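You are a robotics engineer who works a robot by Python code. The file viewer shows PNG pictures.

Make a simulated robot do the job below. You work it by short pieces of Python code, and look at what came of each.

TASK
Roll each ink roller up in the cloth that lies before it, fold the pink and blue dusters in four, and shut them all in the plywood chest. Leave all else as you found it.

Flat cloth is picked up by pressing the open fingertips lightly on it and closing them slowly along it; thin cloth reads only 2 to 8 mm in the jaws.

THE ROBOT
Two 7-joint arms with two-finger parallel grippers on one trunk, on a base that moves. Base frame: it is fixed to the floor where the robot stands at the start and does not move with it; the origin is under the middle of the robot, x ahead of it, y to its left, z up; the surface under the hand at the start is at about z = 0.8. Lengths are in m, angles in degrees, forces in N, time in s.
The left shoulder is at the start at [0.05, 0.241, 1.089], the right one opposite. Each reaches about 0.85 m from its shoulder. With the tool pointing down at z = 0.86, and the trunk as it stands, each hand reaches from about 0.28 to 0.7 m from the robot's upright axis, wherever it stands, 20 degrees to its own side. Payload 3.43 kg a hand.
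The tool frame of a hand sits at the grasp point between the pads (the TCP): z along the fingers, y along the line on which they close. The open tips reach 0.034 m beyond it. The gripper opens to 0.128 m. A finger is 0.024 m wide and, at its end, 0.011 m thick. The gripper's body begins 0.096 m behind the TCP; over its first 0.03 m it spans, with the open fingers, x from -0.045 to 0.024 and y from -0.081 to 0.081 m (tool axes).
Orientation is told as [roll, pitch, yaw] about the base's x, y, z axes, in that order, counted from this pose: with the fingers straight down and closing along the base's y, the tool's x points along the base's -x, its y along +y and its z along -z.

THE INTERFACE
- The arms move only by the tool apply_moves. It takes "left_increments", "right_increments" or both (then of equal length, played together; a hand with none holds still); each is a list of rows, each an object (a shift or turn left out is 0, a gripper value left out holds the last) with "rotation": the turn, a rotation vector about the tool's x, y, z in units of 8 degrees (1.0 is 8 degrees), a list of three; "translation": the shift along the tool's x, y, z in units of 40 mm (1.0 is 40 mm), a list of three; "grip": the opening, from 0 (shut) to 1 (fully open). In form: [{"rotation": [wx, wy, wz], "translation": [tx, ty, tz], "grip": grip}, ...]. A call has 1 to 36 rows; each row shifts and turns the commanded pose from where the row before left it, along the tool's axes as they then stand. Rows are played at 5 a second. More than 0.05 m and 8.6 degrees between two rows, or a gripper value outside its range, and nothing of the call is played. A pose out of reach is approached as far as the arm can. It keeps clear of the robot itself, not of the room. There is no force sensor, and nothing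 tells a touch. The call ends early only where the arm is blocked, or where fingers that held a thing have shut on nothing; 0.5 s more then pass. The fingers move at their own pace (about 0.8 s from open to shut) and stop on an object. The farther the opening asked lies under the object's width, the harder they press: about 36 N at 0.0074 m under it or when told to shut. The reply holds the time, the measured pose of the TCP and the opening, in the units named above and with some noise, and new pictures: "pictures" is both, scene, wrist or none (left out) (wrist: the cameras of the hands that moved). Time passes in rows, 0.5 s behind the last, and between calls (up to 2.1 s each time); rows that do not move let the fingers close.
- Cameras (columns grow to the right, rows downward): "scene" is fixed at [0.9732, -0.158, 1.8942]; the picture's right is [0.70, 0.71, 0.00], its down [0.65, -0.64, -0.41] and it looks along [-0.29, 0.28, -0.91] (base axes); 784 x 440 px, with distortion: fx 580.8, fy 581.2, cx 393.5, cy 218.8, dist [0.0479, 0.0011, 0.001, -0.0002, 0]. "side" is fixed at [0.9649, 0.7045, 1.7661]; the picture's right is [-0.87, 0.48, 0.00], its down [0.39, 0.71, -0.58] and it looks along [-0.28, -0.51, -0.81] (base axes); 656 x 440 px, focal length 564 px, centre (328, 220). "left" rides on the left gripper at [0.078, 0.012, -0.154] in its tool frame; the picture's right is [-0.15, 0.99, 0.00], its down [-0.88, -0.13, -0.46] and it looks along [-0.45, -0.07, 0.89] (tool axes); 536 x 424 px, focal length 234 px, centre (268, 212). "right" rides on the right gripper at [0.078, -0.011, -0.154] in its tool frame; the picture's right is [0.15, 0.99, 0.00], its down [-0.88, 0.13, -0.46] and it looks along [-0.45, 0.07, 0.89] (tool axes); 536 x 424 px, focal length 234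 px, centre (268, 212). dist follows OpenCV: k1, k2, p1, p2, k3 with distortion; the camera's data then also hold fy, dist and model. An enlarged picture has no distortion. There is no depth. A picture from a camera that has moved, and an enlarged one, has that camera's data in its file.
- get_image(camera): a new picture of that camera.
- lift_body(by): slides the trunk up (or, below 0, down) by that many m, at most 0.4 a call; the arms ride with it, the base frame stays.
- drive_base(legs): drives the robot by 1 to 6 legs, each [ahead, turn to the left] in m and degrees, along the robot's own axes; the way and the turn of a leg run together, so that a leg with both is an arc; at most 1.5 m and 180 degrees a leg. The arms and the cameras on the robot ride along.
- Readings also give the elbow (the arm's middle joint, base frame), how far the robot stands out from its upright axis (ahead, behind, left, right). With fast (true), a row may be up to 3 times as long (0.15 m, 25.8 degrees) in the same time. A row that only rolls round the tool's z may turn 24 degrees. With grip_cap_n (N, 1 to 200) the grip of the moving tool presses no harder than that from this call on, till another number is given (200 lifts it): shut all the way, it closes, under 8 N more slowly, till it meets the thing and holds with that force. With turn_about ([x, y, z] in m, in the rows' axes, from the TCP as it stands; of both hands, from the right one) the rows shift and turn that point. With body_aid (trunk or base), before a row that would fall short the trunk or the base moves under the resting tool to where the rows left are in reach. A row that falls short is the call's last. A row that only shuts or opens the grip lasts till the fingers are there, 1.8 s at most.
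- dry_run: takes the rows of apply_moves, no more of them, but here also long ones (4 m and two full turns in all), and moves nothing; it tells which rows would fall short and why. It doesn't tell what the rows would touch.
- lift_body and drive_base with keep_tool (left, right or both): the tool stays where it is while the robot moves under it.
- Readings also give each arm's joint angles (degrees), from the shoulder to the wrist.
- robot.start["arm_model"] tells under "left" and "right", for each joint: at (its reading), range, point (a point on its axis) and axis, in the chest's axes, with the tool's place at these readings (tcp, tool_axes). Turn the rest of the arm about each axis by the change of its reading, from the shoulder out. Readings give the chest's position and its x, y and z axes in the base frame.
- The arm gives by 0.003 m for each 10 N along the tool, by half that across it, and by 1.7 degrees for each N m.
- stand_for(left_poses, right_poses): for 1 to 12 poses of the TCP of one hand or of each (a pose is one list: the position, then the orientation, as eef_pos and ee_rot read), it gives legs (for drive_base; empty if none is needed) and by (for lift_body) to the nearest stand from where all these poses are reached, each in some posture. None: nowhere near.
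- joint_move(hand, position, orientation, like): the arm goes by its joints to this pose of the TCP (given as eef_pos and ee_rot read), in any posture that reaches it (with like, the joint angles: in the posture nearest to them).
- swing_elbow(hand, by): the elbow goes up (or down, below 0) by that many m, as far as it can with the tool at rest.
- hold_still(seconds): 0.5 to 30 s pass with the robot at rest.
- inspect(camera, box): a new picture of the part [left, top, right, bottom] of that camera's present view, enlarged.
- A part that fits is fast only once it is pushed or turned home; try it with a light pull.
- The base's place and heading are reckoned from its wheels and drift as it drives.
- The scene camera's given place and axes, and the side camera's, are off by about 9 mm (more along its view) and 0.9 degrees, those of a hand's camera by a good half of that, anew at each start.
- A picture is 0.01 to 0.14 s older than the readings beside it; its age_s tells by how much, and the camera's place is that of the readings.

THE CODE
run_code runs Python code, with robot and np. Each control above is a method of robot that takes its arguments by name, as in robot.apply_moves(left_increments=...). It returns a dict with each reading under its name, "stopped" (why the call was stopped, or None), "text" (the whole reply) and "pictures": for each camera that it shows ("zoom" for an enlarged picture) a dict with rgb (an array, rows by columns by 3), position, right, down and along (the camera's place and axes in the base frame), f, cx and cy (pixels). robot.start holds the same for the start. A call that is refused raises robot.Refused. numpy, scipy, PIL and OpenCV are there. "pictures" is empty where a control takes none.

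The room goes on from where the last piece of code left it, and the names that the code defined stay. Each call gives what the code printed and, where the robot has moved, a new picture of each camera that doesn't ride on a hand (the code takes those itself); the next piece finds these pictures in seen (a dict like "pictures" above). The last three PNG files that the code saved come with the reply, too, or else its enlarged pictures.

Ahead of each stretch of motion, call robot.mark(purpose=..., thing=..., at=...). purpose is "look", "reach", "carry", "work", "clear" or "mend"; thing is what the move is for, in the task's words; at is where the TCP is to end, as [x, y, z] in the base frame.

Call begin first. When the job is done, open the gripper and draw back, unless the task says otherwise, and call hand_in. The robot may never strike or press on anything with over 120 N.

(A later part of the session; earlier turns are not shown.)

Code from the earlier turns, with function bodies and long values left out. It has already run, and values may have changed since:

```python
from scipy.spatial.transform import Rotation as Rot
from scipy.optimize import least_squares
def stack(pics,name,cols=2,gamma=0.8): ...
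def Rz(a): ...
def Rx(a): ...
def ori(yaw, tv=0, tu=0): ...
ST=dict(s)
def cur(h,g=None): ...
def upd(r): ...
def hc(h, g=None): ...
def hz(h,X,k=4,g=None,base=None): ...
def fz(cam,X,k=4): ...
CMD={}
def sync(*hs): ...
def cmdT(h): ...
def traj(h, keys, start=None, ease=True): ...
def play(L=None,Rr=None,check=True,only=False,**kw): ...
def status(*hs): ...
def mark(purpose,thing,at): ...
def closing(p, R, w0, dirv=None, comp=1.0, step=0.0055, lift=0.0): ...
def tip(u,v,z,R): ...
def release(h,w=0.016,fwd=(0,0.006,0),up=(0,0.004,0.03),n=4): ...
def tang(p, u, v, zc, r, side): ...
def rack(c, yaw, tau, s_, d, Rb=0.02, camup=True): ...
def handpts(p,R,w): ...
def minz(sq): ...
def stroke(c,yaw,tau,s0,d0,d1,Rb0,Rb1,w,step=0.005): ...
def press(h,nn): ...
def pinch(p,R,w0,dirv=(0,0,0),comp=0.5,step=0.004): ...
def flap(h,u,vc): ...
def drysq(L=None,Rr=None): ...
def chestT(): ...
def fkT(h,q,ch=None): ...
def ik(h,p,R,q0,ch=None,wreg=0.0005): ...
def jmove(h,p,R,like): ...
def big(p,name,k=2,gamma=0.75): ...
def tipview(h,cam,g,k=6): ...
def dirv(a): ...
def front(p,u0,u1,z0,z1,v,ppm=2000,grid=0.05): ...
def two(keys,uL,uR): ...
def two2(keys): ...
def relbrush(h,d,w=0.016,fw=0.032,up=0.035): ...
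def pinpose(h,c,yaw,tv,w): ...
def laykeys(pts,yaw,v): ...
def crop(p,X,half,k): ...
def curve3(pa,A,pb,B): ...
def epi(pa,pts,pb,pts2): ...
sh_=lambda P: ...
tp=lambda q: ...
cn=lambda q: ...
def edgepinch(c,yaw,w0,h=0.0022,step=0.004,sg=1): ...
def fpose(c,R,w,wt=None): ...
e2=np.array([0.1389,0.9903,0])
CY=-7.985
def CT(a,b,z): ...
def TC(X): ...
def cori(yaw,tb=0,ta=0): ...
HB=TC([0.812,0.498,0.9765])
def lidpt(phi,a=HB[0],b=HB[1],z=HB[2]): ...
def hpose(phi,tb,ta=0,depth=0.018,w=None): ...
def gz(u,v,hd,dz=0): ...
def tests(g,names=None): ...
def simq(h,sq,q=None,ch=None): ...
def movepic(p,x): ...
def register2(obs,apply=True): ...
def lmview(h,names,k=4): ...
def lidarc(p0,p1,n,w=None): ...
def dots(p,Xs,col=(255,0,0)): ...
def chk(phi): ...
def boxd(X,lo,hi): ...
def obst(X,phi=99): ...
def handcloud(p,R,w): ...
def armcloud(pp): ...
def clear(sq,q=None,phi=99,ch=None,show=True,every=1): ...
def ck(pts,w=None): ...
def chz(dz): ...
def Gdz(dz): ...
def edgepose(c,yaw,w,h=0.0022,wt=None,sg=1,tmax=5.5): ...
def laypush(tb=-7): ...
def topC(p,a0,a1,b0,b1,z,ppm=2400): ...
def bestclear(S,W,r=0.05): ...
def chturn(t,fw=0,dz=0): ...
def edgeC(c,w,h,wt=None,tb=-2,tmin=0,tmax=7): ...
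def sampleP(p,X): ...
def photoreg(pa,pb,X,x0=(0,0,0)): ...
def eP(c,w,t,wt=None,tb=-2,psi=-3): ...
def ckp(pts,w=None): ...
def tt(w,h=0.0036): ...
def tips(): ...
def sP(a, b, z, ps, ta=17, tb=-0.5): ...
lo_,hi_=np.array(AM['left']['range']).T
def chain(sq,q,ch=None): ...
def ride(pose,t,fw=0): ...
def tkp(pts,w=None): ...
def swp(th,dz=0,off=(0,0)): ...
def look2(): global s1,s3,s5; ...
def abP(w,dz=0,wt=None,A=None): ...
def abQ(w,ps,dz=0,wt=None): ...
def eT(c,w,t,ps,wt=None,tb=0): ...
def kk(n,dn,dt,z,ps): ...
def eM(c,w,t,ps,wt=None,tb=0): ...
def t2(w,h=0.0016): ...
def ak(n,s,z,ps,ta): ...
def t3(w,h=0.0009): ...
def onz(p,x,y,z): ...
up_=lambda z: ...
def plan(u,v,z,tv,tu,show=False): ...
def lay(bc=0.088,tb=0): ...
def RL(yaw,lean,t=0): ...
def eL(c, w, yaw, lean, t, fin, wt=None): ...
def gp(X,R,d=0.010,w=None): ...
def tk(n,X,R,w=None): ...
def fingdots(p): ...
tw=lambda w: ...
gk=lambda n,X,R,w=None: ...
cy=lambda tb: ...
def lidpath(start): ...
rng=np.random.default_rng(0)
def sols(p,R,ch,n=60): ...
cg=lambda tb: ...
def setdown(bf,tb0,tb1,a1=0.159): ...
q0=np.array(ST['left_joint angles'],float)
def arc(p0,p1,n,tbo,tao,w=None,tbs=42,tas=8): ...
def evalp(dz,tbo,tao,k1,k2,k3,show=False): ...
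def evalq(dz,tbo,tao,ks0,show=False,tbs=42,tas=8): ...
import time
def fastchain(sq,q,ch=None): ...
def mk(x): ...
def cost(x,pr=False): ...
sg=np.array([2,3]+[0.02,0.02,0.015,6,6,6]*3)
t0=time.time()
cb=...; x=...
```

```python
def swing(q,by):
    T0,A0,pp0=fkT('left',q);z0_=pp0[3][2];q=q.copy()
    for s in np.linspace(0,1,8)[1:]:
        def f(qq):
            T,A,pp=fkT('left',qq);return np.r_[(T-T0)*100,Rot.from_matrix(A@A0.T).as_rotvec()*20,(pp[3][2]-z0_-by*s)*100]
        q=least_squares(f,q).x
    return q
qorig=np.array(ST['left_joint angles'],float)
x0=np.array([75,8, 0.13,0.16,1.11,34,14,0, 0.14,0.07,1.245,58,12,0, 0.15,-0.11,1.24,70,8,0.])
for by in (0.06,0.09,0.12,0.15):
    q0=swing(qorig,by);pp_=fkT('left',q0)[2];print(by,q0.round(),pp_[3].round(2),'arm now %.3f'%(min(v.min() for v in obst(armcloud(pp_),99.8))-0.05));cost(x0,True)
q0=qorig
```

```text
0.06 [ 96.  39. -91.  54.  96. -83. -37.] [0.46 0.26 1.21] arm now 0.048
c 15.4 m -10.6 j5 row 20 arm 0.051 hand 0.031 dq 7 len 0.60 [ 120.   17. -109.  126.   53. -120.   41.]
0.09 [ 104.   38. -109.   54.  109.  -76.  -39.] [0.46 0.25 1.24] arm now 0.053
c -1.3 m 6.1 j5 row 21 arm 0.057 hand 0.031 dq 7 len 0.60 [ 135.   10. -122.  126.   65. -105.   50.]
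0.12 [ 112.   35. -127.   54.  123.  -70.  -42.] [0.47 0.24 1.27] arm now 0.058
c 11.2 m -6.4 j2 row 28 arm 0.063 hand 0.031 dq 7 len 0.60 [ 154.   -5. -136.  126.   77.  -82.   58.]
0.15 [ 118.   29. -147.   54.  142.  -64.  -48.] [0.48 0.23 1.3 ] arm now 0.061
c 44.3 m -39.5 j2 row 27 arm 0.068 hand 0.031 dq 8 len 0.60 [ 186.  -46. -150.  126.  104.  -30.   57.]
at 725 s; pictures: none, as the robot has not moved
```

```python
SW={b:swing(qorig,b) for b in (0.085,0.09,0.095,0.1,0.105)}
def cost2(x,b,pr=False):
    global q0
    q0=SW[b];c=cost(x,pr);q0=qorig
    return c+0.15*(abs(x[7])+abs(x[13])+abs(x[19]))
x,b=x0.copy(),0.095;cb=cost2(x,b,True);t0=time.time()
while time.time()-t0<35:
    y=x+0.6*sg*rng.normal(size=20)*(rng.uniform(size=20)<0.25);b2=b if rng.uniform()<0.7 else float(rng.choice(list(SW)));c=cost2(y,b2)
    if c<cb: x,b,cb=y,b2,c
cost2(x,b,True);print(b,x.round(3).tolist());xb,bb=x,b
Lc=mk(xb);Q,e=fastchain(Lc,SW[bb]);o=clear(Lc,SW[bb],99.8,every=2)
Ld,phs=arc(99.6,0,8,xb[0],xb[1],0.01);print(fastchain(Ld,Q[-1])[0].round())
```

```text
c -4.6 m 9.4 j5 row 21 arm 0.058 hand 0.031 dq 7 len 0.60 [ 138.    8. -124.  126.   67. -102.   51.]
c -8.9 m 14.1 j5 row 20 arm 0.058 hand 0.047 dq 7 len 0.63 [ 139.   13. -122.  127.   68.  -97.   48.]
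0.095 [69.785, 9.925, 0.112, 0.16, 1.104, 31.992, 14.0, 0.426, 0.096, 0.063, 1.269, 54.391, 1.504, 0.0, 0.132, -0.11, 1.238, 64.613, 9.939, -0.425]
1 arm 0.064 hand-lid 0.074 hand-wall 0.101 ik 0.0 [ 111.   42. -114.   64.  105.  -72.  -33.] [0.43 0.25 1.26]
3 arm 0.076 hand-lid 0.061 hand-wall 0.144 ik 0.0 [ 119.   46. -116.   76.   95.  -70.  -25.] [0.4  0.25 1.29]
5 arm 0.089 hand-lid 0.050 hand-wall 0.180 ik 0.0 [ 125.   49. -117.   85.   86.  -70.  -18.] [0.38 0.24 1.3 ]
7 arm 0.122 hand-lid 0.050 hand-wall 0.232 ik 0.0 [ 133.   46. -117.   90.   81.  -78.  -12.] [0.38 0.23 1.33]
9 arm 0.168 hand-lid 0.068 hand-wall 0.294 ik 0.0 [ 141.   42. -117.   95.   79.  -87.   -7.] [0.38 0.21 1.37]
11 arm 0.196 hand-lid 0.094 hand-wall 0.319 ik 0.0 [ 145.   37. -116.  100.   79.  -95.   -0.] [0.39 0.19 1.39]
13 arm 0.214 hand-lid 0.063 hand-wall 0.313 ik 0.0 [ 148.   35. -113.  112.   80.  -98.   11.] [0.39 0.17 1.41]
15 arm 0.241 hand-lid 0.051 hand-wall 0.312 ik 0.0 [ 150.   28. -109.  121.   84. -101.   24.] [0.41 0.15 1.43]
17 arm 0.250 hand-lid 0.066 hand-wall 0.306 ik 0.0 [ 150.   23. -107.  126.   85. -102.   33.] [0.44 0.13 1.44]
19 arm 0.228 hand-lid 0.030 hand-wall 0.268 ik 0.0 [ 146.   17. -111.  129.   79. -102.   42.] [0.47 0.13 1.43]
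21 arm 0.207 hand-lid 0.016 hand-wall 0.231 ik 0.0 [ 140.   11. -116.  129.   74. -102.   50.] [0.51 0.12 1.42]
23 arm 0.178 hand-lid -0.004 hand-wall 0.202 ik 0.0 [ 138.   13. -121.  127.   68.  -99.   48.] [0.51 0.14 1.41]
MIN arm 0.058 hand-lid -0.004 hand-wall 0.087
[[ 140.   18. -124.  124.   67.  -93.   42.]
 [ 140.   24. -127.  119.   65.  -87.   33.]
 [ 138.   29. -130.  111.   63.  -79.   24.]
 [ 133.   33. -132.  101.   64.  -71.   16.]
 [ 126.   33. -133.   90.   66.  -63.    9.]
 [ 119.   33. -133.   80.   69.  -57.    3.]
 [ 113.   32. -132.   72.   72.  -52.   -1.]
 [ 109.   31. -132.   68.   74.  -50.   -4.]]
at 725 s; pictures: none, as the robot has not moved
```

```python
TBO,TAO=72,9
xb[0],xb[1]=TBO,TAO;ph_,Rh,_=hpose(99.6,TBO,TAO)
mark('reach','lid of the plywood chest',ph_)
keep=CMD['left']
r=upd(robot.swing_elbow(hand='left',by=0.095));print(r.get('stopped'));sync('left');status('left')
q0=np.array(ST['left_joint angles'],float)
x=xb;ks=[tk(n,CT(*x[i:i+3]),Rz(CY)@Rx(x[i+3])@ori(0,0,ta_),w_) for n,i,ta_,w_ in ((6,2,13,0.045),(6,8,6,0.03),(6,14,9,0.028))]+[(5,ph_-Rh[:,2]*0.045,Rh,0.028)]
Lc=traj('left',ks);Q,e,m,EL=chain(Lc,q0);print(e,m.round(),Q[-1].round());o=clear(Lc,q0,99.8,every=30)
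print('step %.3f'%max(np.linalg.norm(a[0]-b[0]) for a,b in zip(Lc,Lc[1:])),'rot %.1f'%(max(Rot.from_matrix(a[1].T@b[1]).magnitude() for a,b in zip(Lc,Lc[1:]))*57.3))
Ld,phs=arc(99.6,0,8,TBO,TAO,0.01);print(chain([(ph_,Rh,0)]+Ld,Q[-1])[2].round())
play(Lc,only=True)
```

```text
None
left [0.7671 0.419  1.0069] err mm [0. 0. 0.] deg [0. 0. 0.] w 0.0622 elbow [0.46 0.25 1.24] q [ 105   38 -111   54  110  -75  -39]
1.9113770858750182e-05 [ 21.  31.  31.  15.  56.  10. 120.] [ 139.    8. -115.  128.   74. -105.   52.]
22 arm 0.208 hand-lid 0.020 hand-wall 0.232 ik 0.0 [ 139.    8. -115.  128.   74. -105.   52.] [0.53 0.11 1.41]
MIN arm 0.058 hand-lid 0.020 hand-wall 0.085
step 0.040 rot 5.5
[ 31.  35.  15.  18.  91.  14. 123.]
DRY 23 every row is in reach
at 726 s; pictures: scene, side
```

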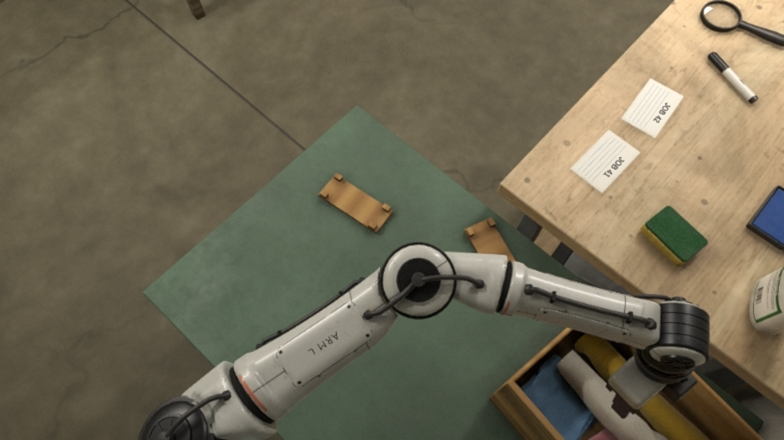

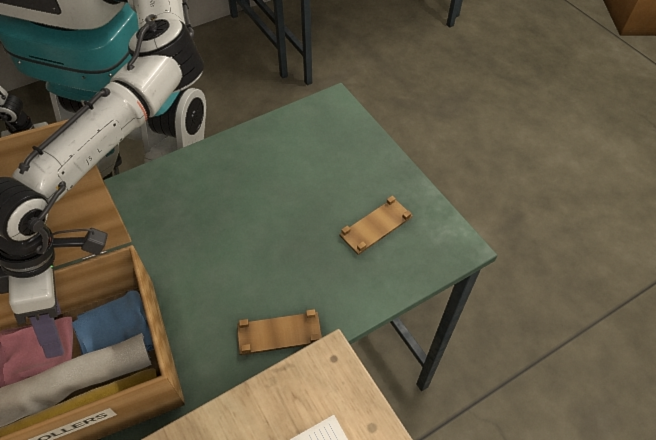

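```python
r=play(Lc)
Xh=lidpt(99.8)
ph=hc('left');pz=dots(hz('left',Xh,3),[lidpt(99.8,HB[0]+d) for d in (-0.049,0,0.049)]+[lidpt(99.8,a_,0.2585,0.9405) for a_ in (0.1,0.2)])
pd=dots(fz('side',lidpt(99.8,0.06,0.24,0.94),3.5),[lidpt(99.8,0,0.2585,0.9405),lidpt(99.8,0,0.2585,0.9325)]);s2=fz('side',CT(0.12,0.14,0.84),3);s1=fz('scene',CT(0.15,0.14,0.83),2.8)
stack([ph,pz,pd,s2,s1],'a.png',2,gamma=0.7)
```

```text
left [0.7523 0.1383 1.169 ] err mm [0.4 0.1 0.1] deg [0.  0.1 0.1] w 0.0293 elbow [0.52 0.09 1.43] q [ 145    5 -119  128   78  -99   53]
at 731 s; pictures: scene, side, a.png
```

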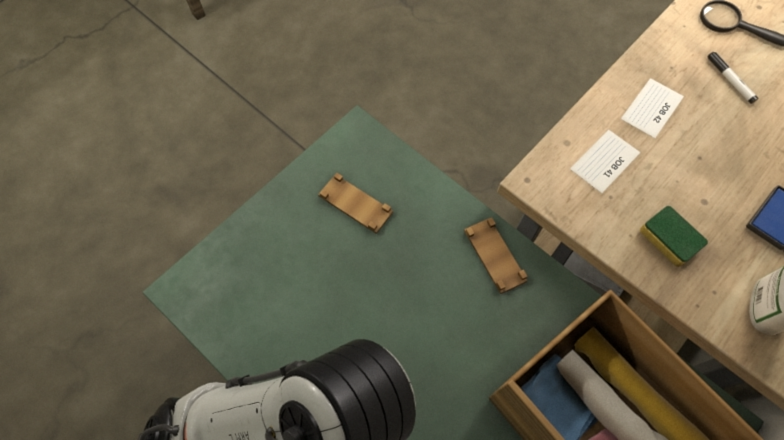

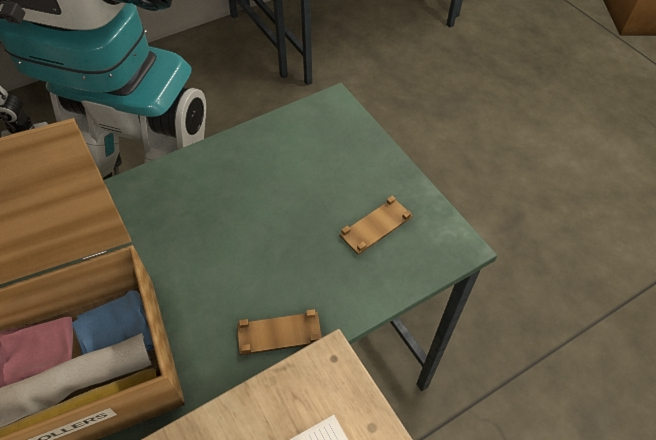

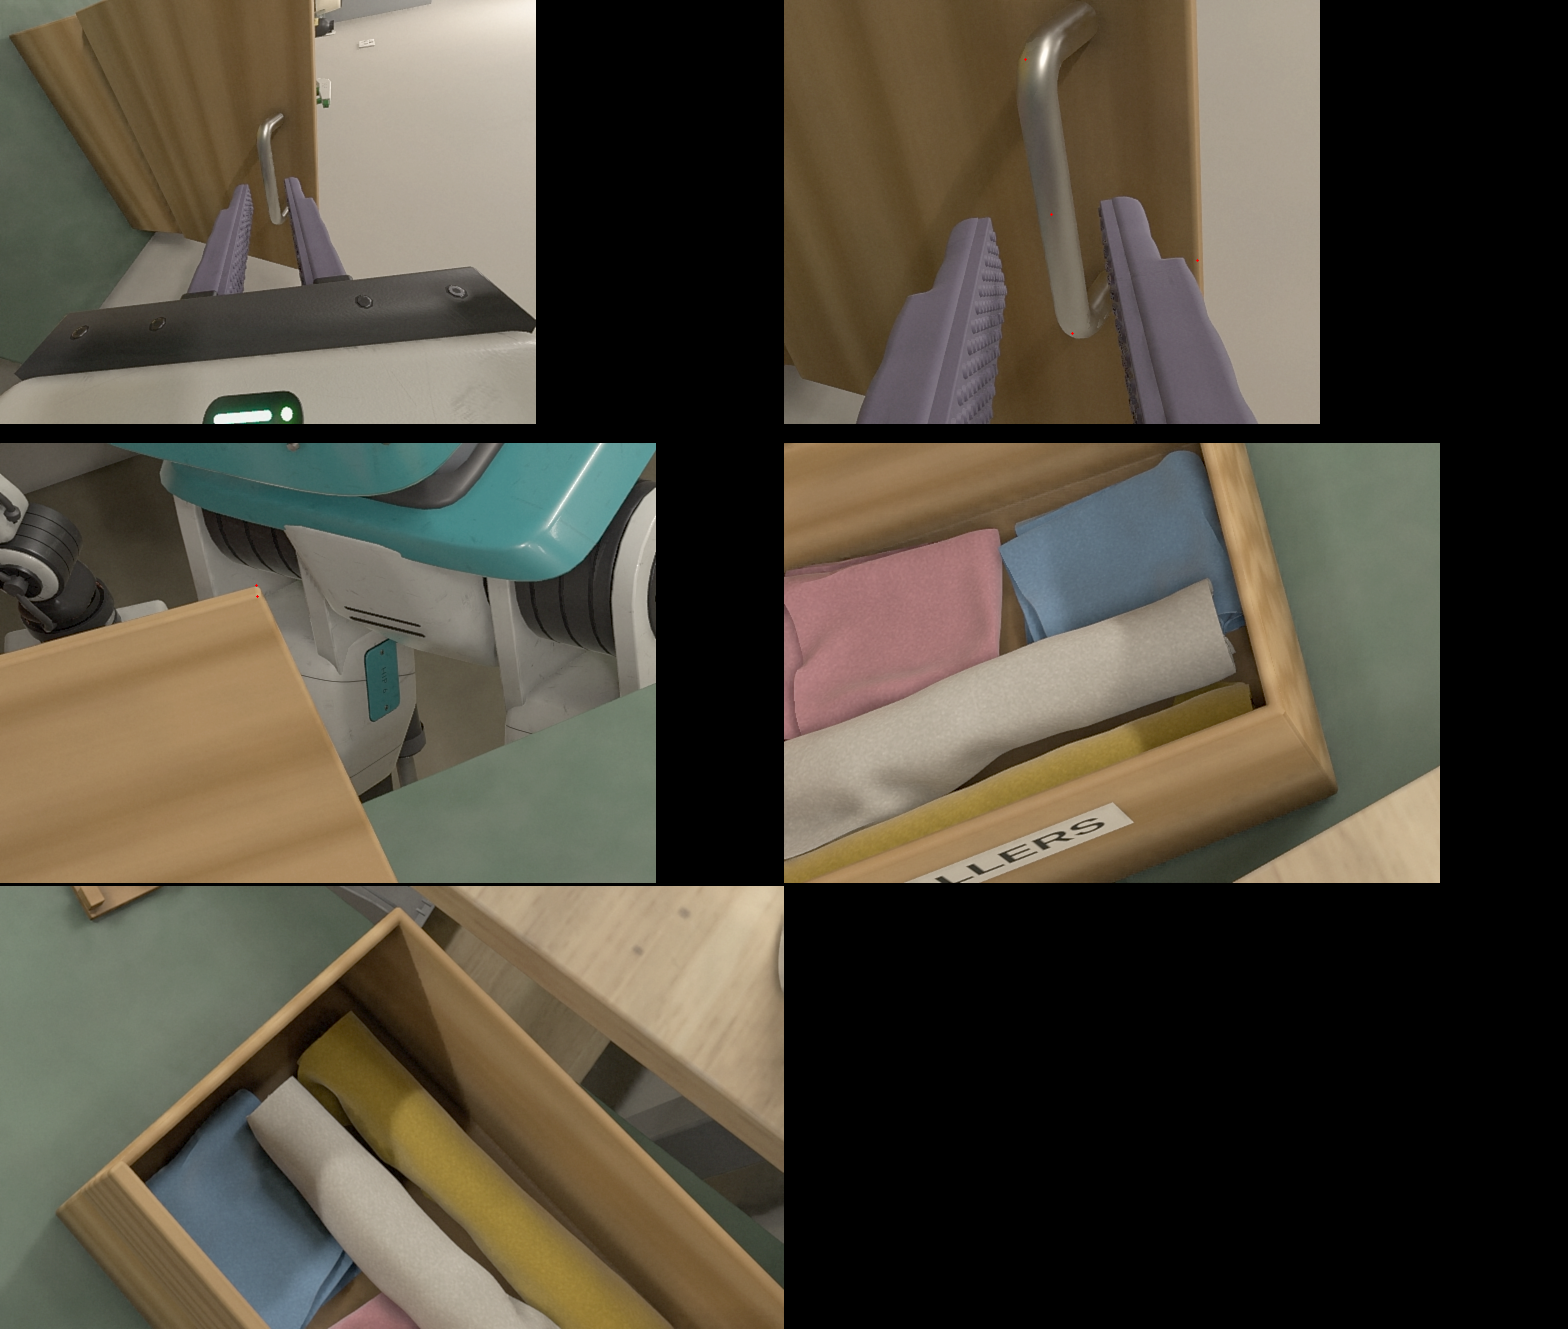

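```python
pg=ph_+Rh[:,1]*0.001
L=traj('left',[(5,pg,Rh,0.026)])+[(pg,Rh,0.018),(pg,Rh,0.0),(pg,Rh,0.0),(pg,Rh,0.0),(pg,Rh,0.0)]
r=play(L,grip_cap_n=14)
chk(99.8)
```

```text
left [0.7651 0.1799 1.1574] err mm [0.4 0.6 1.3] deg [0.2 0.1 0. ] w 0.0118 elbow [0.52 0.11 1.42] q [ 142    9 -126  126   70  -95   50]
at 735 s; pictures: scene, side, a.png
```

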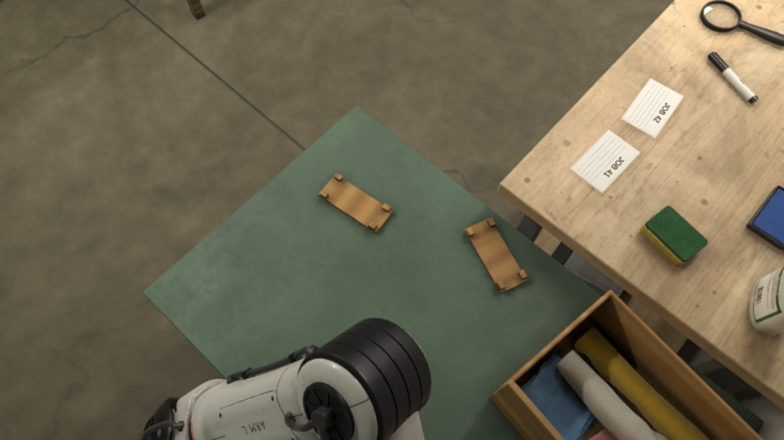

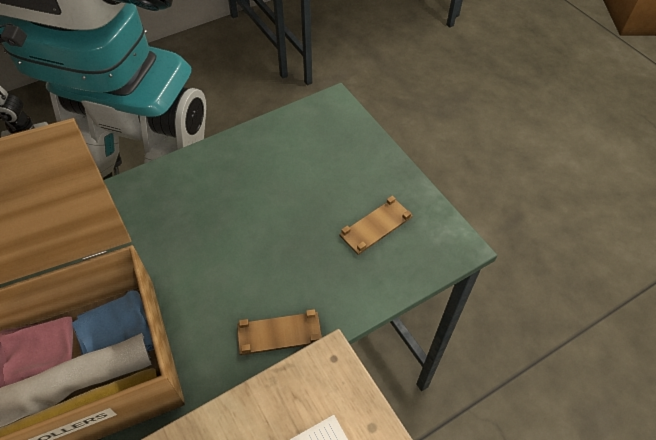

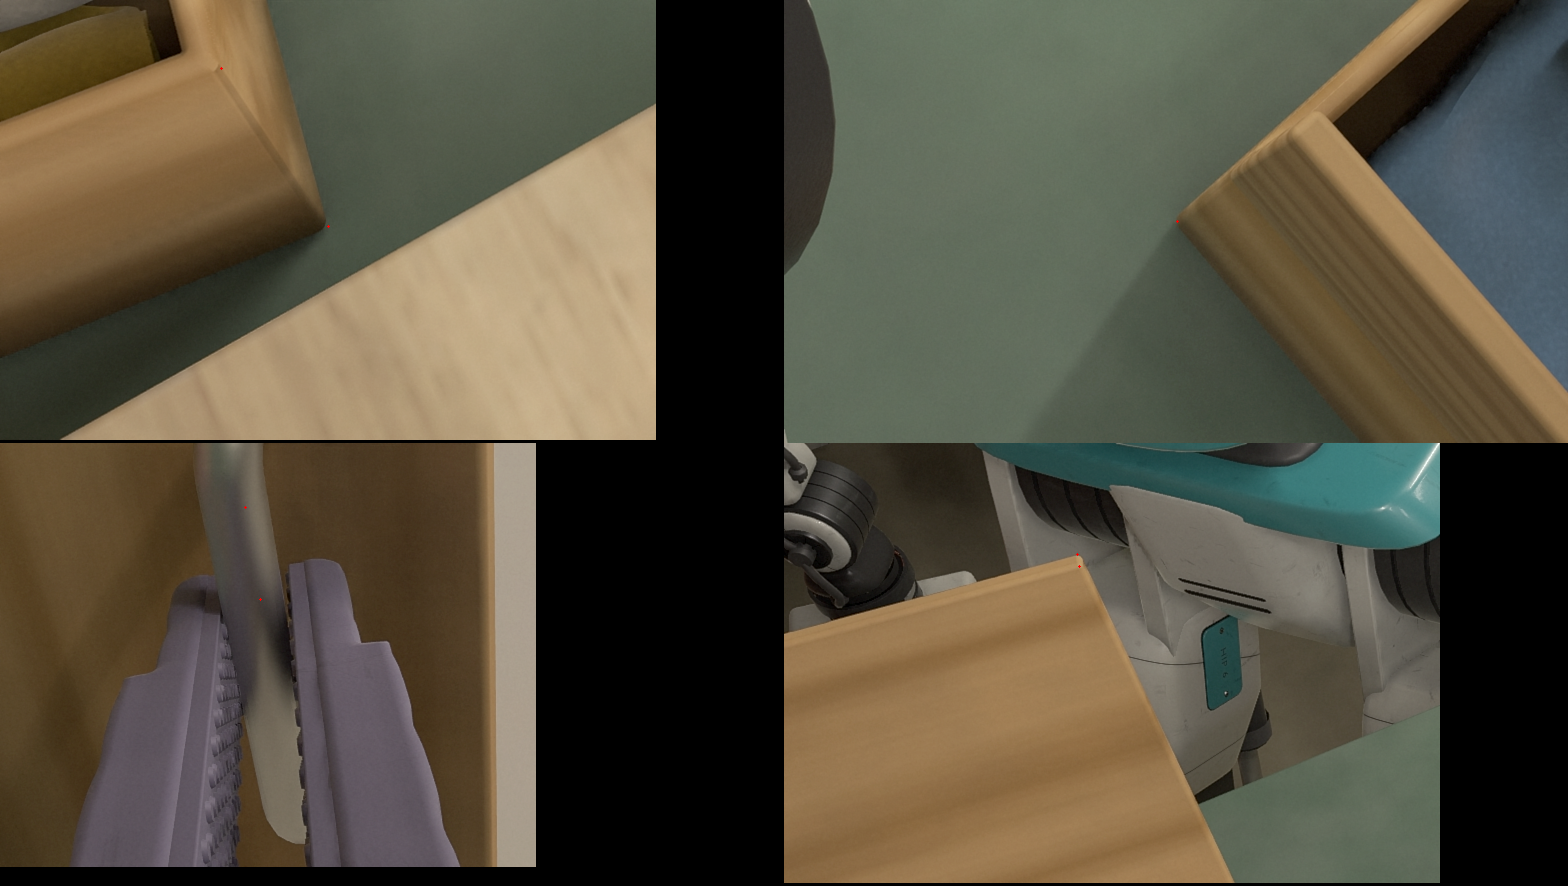

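```python
def lp(phi,w=0.0):
    p,R,_=hpose(phi,42+(TBO-42)*phi/99.6,8+(TAO-8)*phi/99.6);return p+np.array([0,0.0003,0.002])*(phi/99.6),R,w
def ease(p0,p1,n,a=0.6):
    s=np.linspace(0,1,n+1)[1:];return p0+(p1-p0)*(a*(3*s**2-2*s**3)+(1-a)*s)
L=[lp(p) for p in ease(99.6,40,14,0.4)]
mark('work','lid of the plywood chest',lp(0)[0])
r=play(L)
chk(40)
```

```text
left [0.7973 0.4075 1.1222] err mm [ 0.6  1.8 -0.3] deg [-0.   0.1  0.1] w 0.0118 elbow [0.44 0.23 1.32] q [ 123   37 -123   94   59  -72    8]
at 738 s; pictures: scene, side, a.png
```

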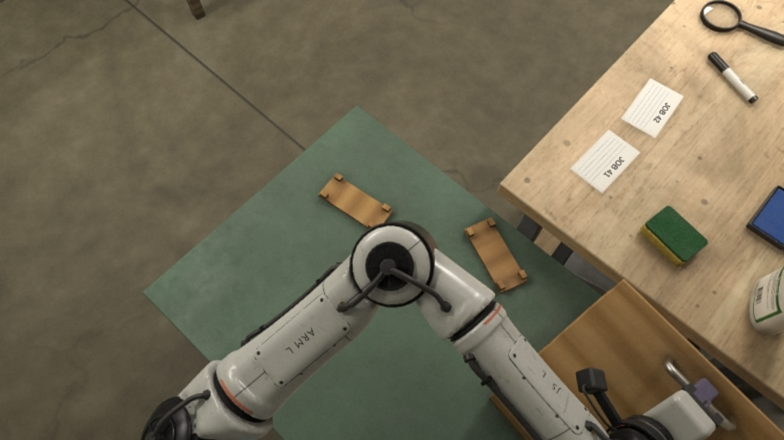

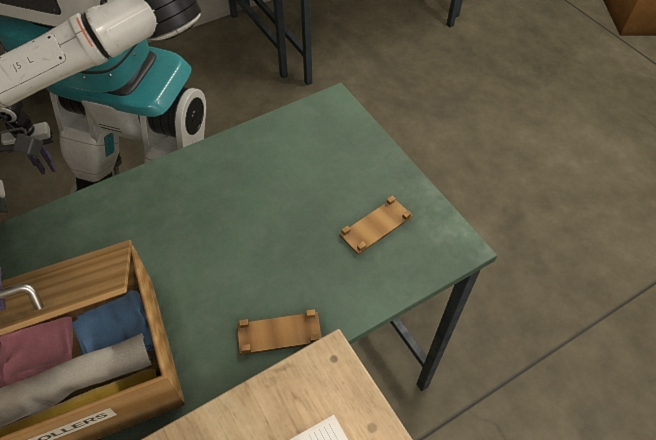

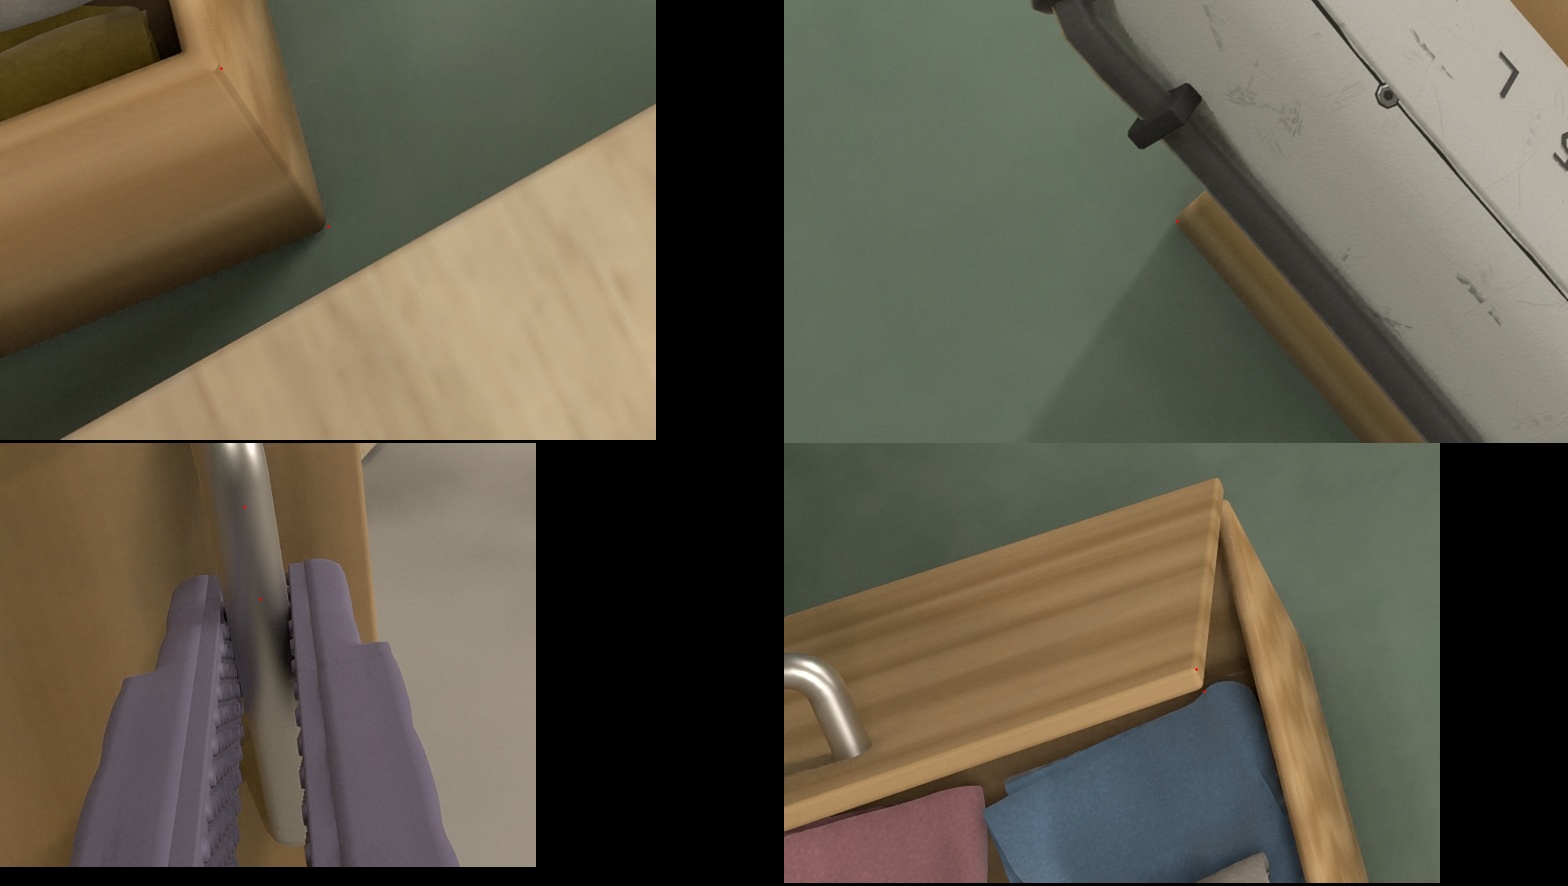

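```python
ph_s=list(ease(40,2.0,10,0.7))+[1.0,0.4,0.0]
L=[(lp(p)[0]+e2*0.0013*min(1,(i+1)/2),lp(p)[1],0.0) for i,p in enumerate(ph_s)]
r=play(L)
chk(0)
stack([fz('side',CT(0.1,0.25,0.93),4),fz('side',CT(0.0,0.13,0.93),5)],'b.png',2)
```

```text
left [0.8085 0.4869 0.99  ] err mm [ 0.  -2.2  1.7] deg [ 0.2 -0.1  0.2] w 0.0118 elbow [0.48 0.25 1.24] q [ 104   34 -122   68   67  -55   -5]
at 741 s; pictures: scene, side, a.png, b.png
```

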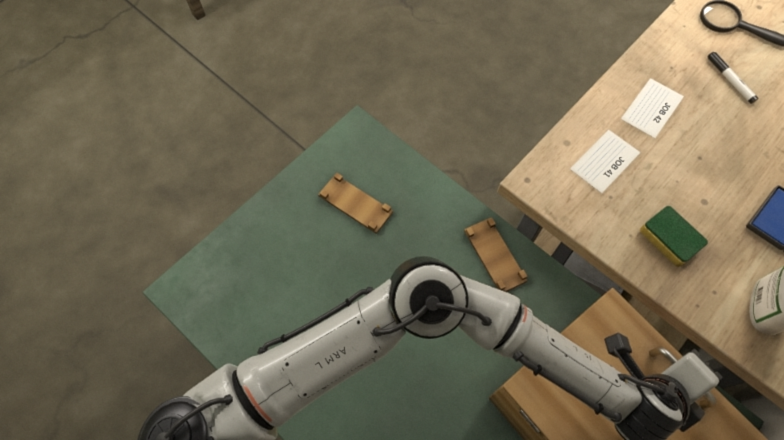

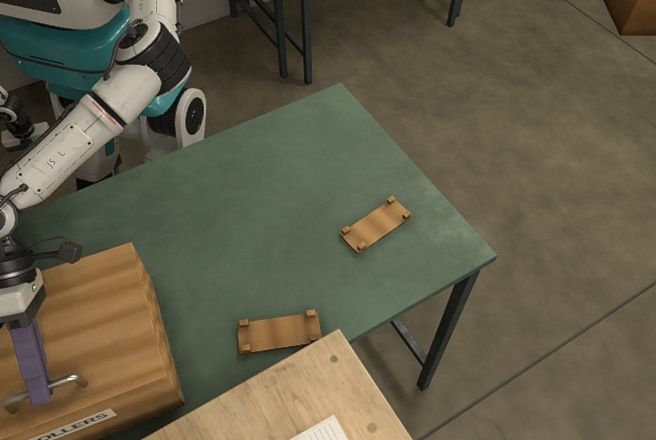

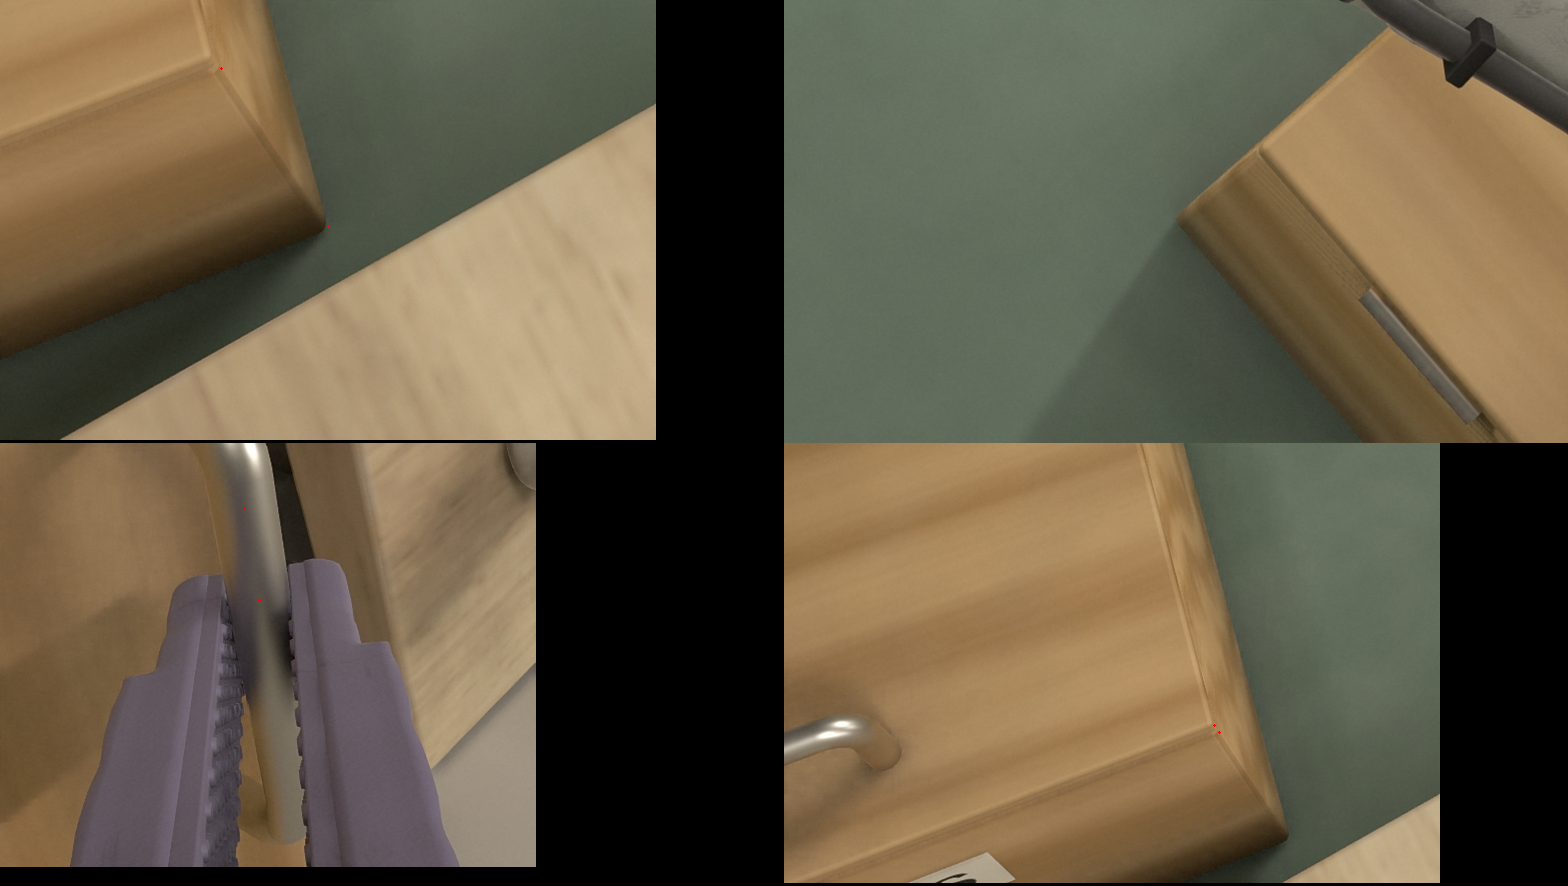

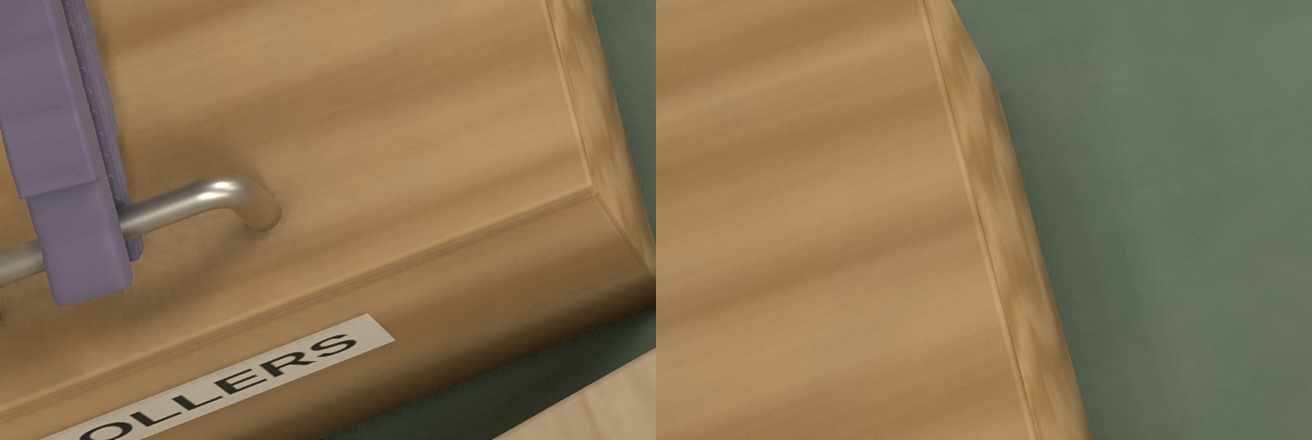

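```python
p_,R_=cur('left');Rc=cmdT('left')[1];q0=np.array(ST['left_joint angles'],float)
L=[(p_,Rc,0.0),(p_,Rc,0.019),(p_,Rc,0.024)]
L+=traj('left',[(4,p_-Rc[:,2]*0.045,Rc,0.026),tk(8,CT(0.03,0.07,1.10),Rz(CY)@Rx(32)@ori(0,0,8),0.09)],start=L[-1])
Q,e,m,EL=chain(L,q0);print(e,m.round());o=clear(L,q0,0,every=5)
mark('clear','lid of the plywood chest',L[-1][0])
r=play(L,grip_cap_n=200)
chk(0)
stack([hc('left'),fz('side',CT(0.1,0.2,0.93),3)],'b.png',2)
```

```text
7.312566037742715e-06 [ 35.  57.  25.  32.  82.  31. 166.]
4 arm 0.186 hand-lid 0.003 hand-wall 0.050 ik 0.0 [ 107.   35. -122.   72.   67.  -57.   -4.] [0.47 0.25 1.25]
9 arm 0.256 hand-lid 0.075 hand-wall 0.128 ik 0.0 [ 120.   46. -121.   93.   70.  -69.   -2.] [0.4  0.25 1.29]
14 arm 0.342 hand-lid 0.128 hand-wall 0.137 ik 0.0 [ 135.   62. -117.  112.   82.  -84.   -6.] [0.3  0.23 1.29]
MIN arm 0.173 hand-lid -0.005 hand-wall 0.032
left [0.6511 0.348  1.129 ] err mm [0.3 0.  0.4] deg [0.1 0.1 0.1] w 0.0898 elbow [0.3  0.23 1.3 ] q [ 136   62 -119  112   83  -84   -6]
at 745 s; pictures: scene, side, a.png, b.png
```

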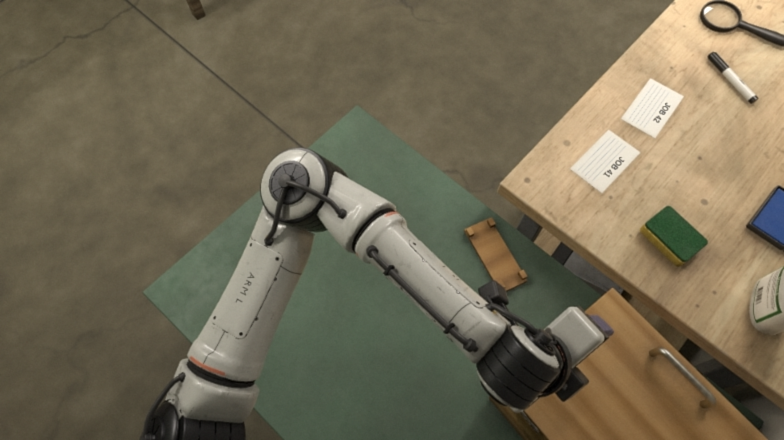

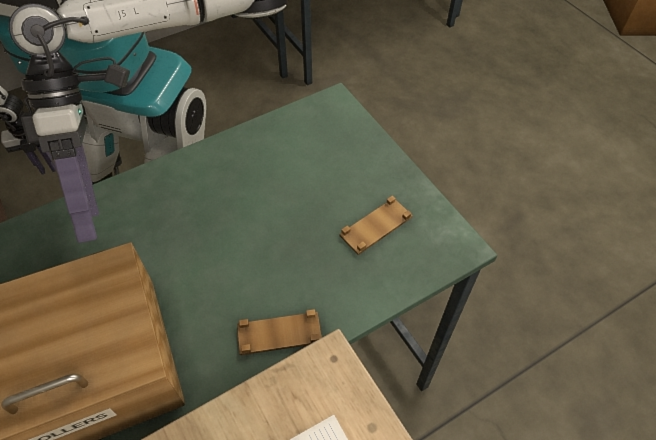

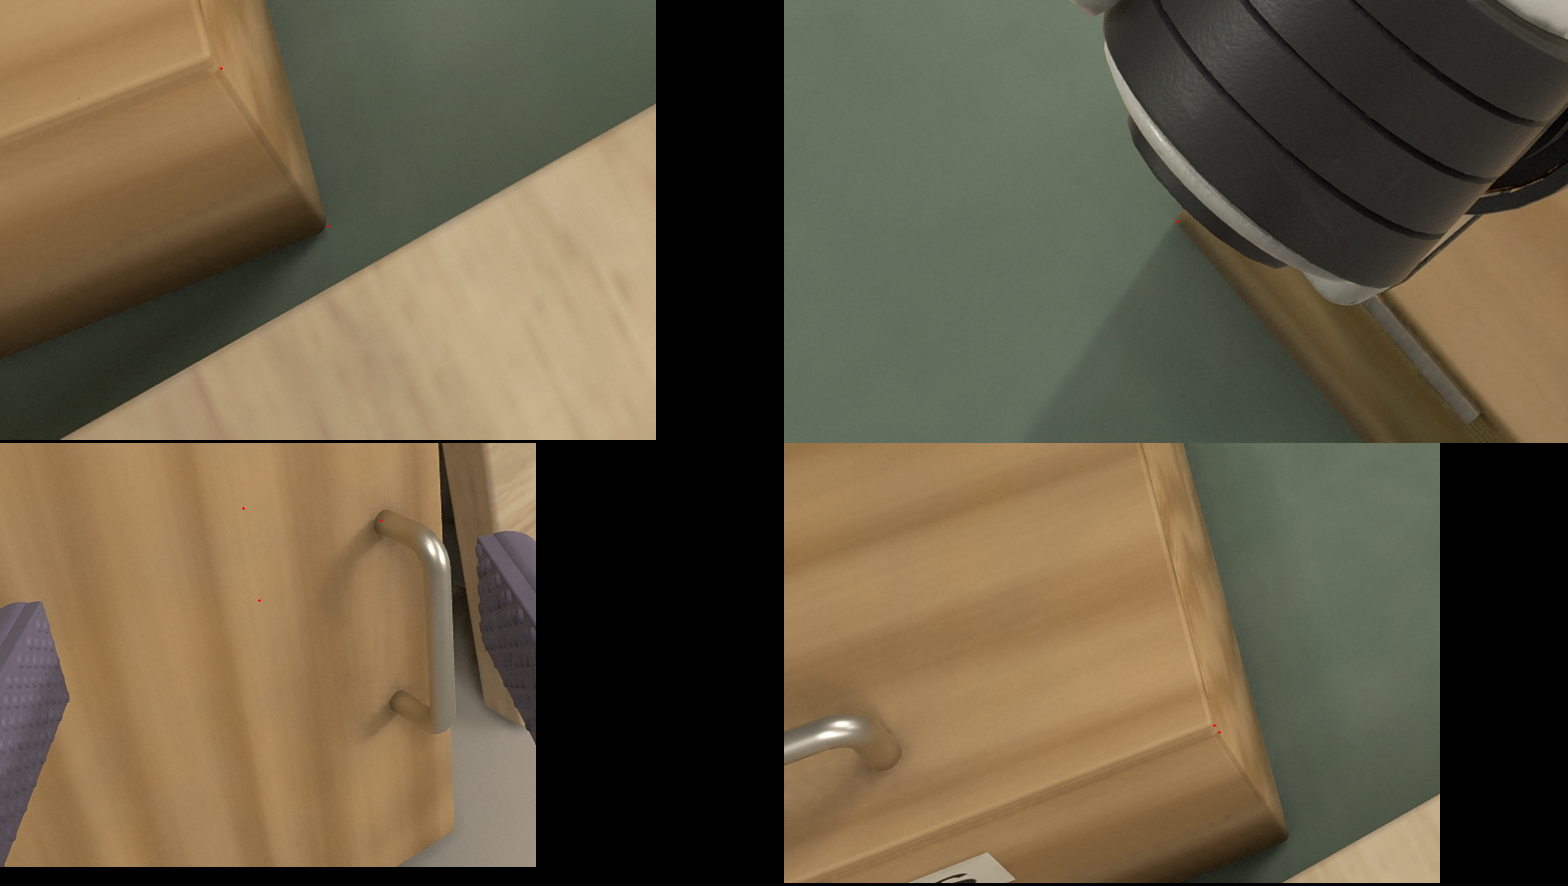

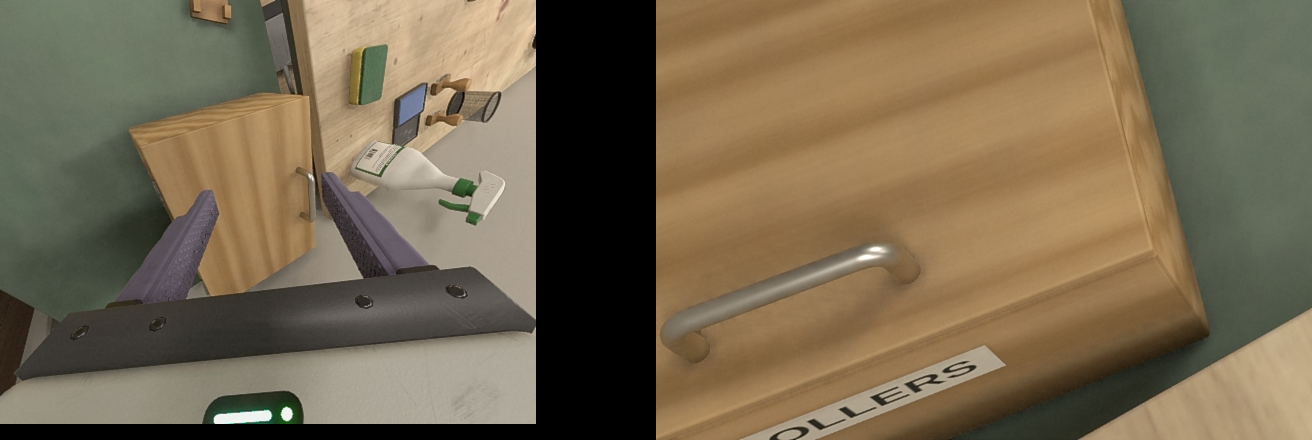

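```python
mark('clear','right gripper',cur('right')[0])
r=upd(robot.apply_moves(right_increments=[{'grip':0.7}]));status()
n1=robot.get_image(camera='scene')['pictures']['scene'];n2=robot.get_image(camera='side')['pictures']['side']
sp=robot.start['pictures'];print(list(sp))
stack([sp['scene'],n1,sp['side'],n2],'a.png',2,gamma=1.0)
```

```text
left [0.6511 0.3483 1.1288] err mm [0.3 0.3 0.2] deg [0.1 0.2 0.2] w 0.0898 elbow [0.3  0.23 1.3 ] q [ 136   62 -119  112   83  -84   -6]
right [ 0.7667 -0.5178  0.4226] err mm [0.3 0.1 0.2] deg [ 0.1 -0.  -0. ] w 0.09 elbow [ 0.84 -0.56  0.95] q [  0  44 -97  63 -14 -19  72]
['scene', 'right', 'left', 'side']
at 746 s; pictures: scene, side, a.png
```

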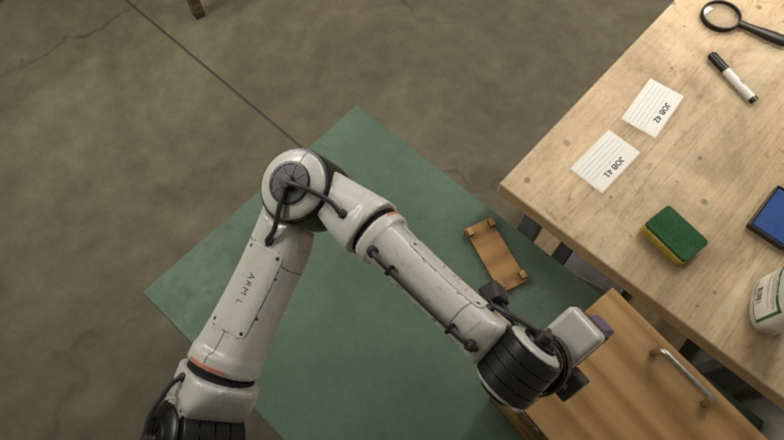

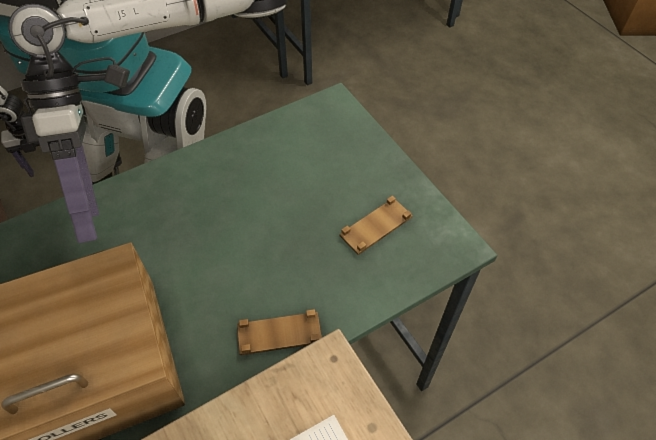

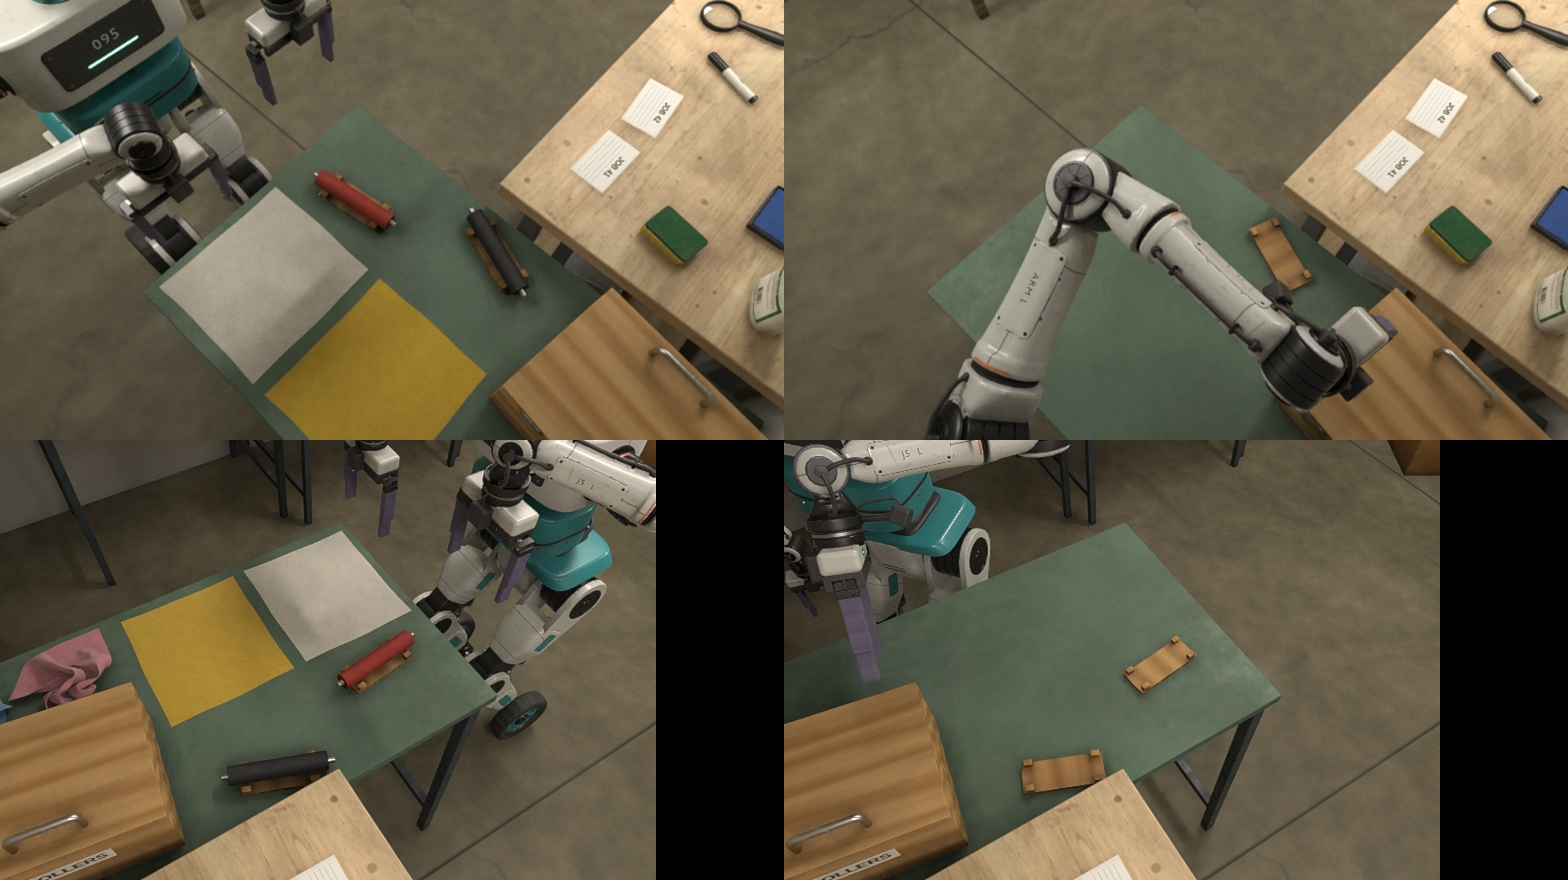

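Request:
hand_in()

```text
Handed in.
```

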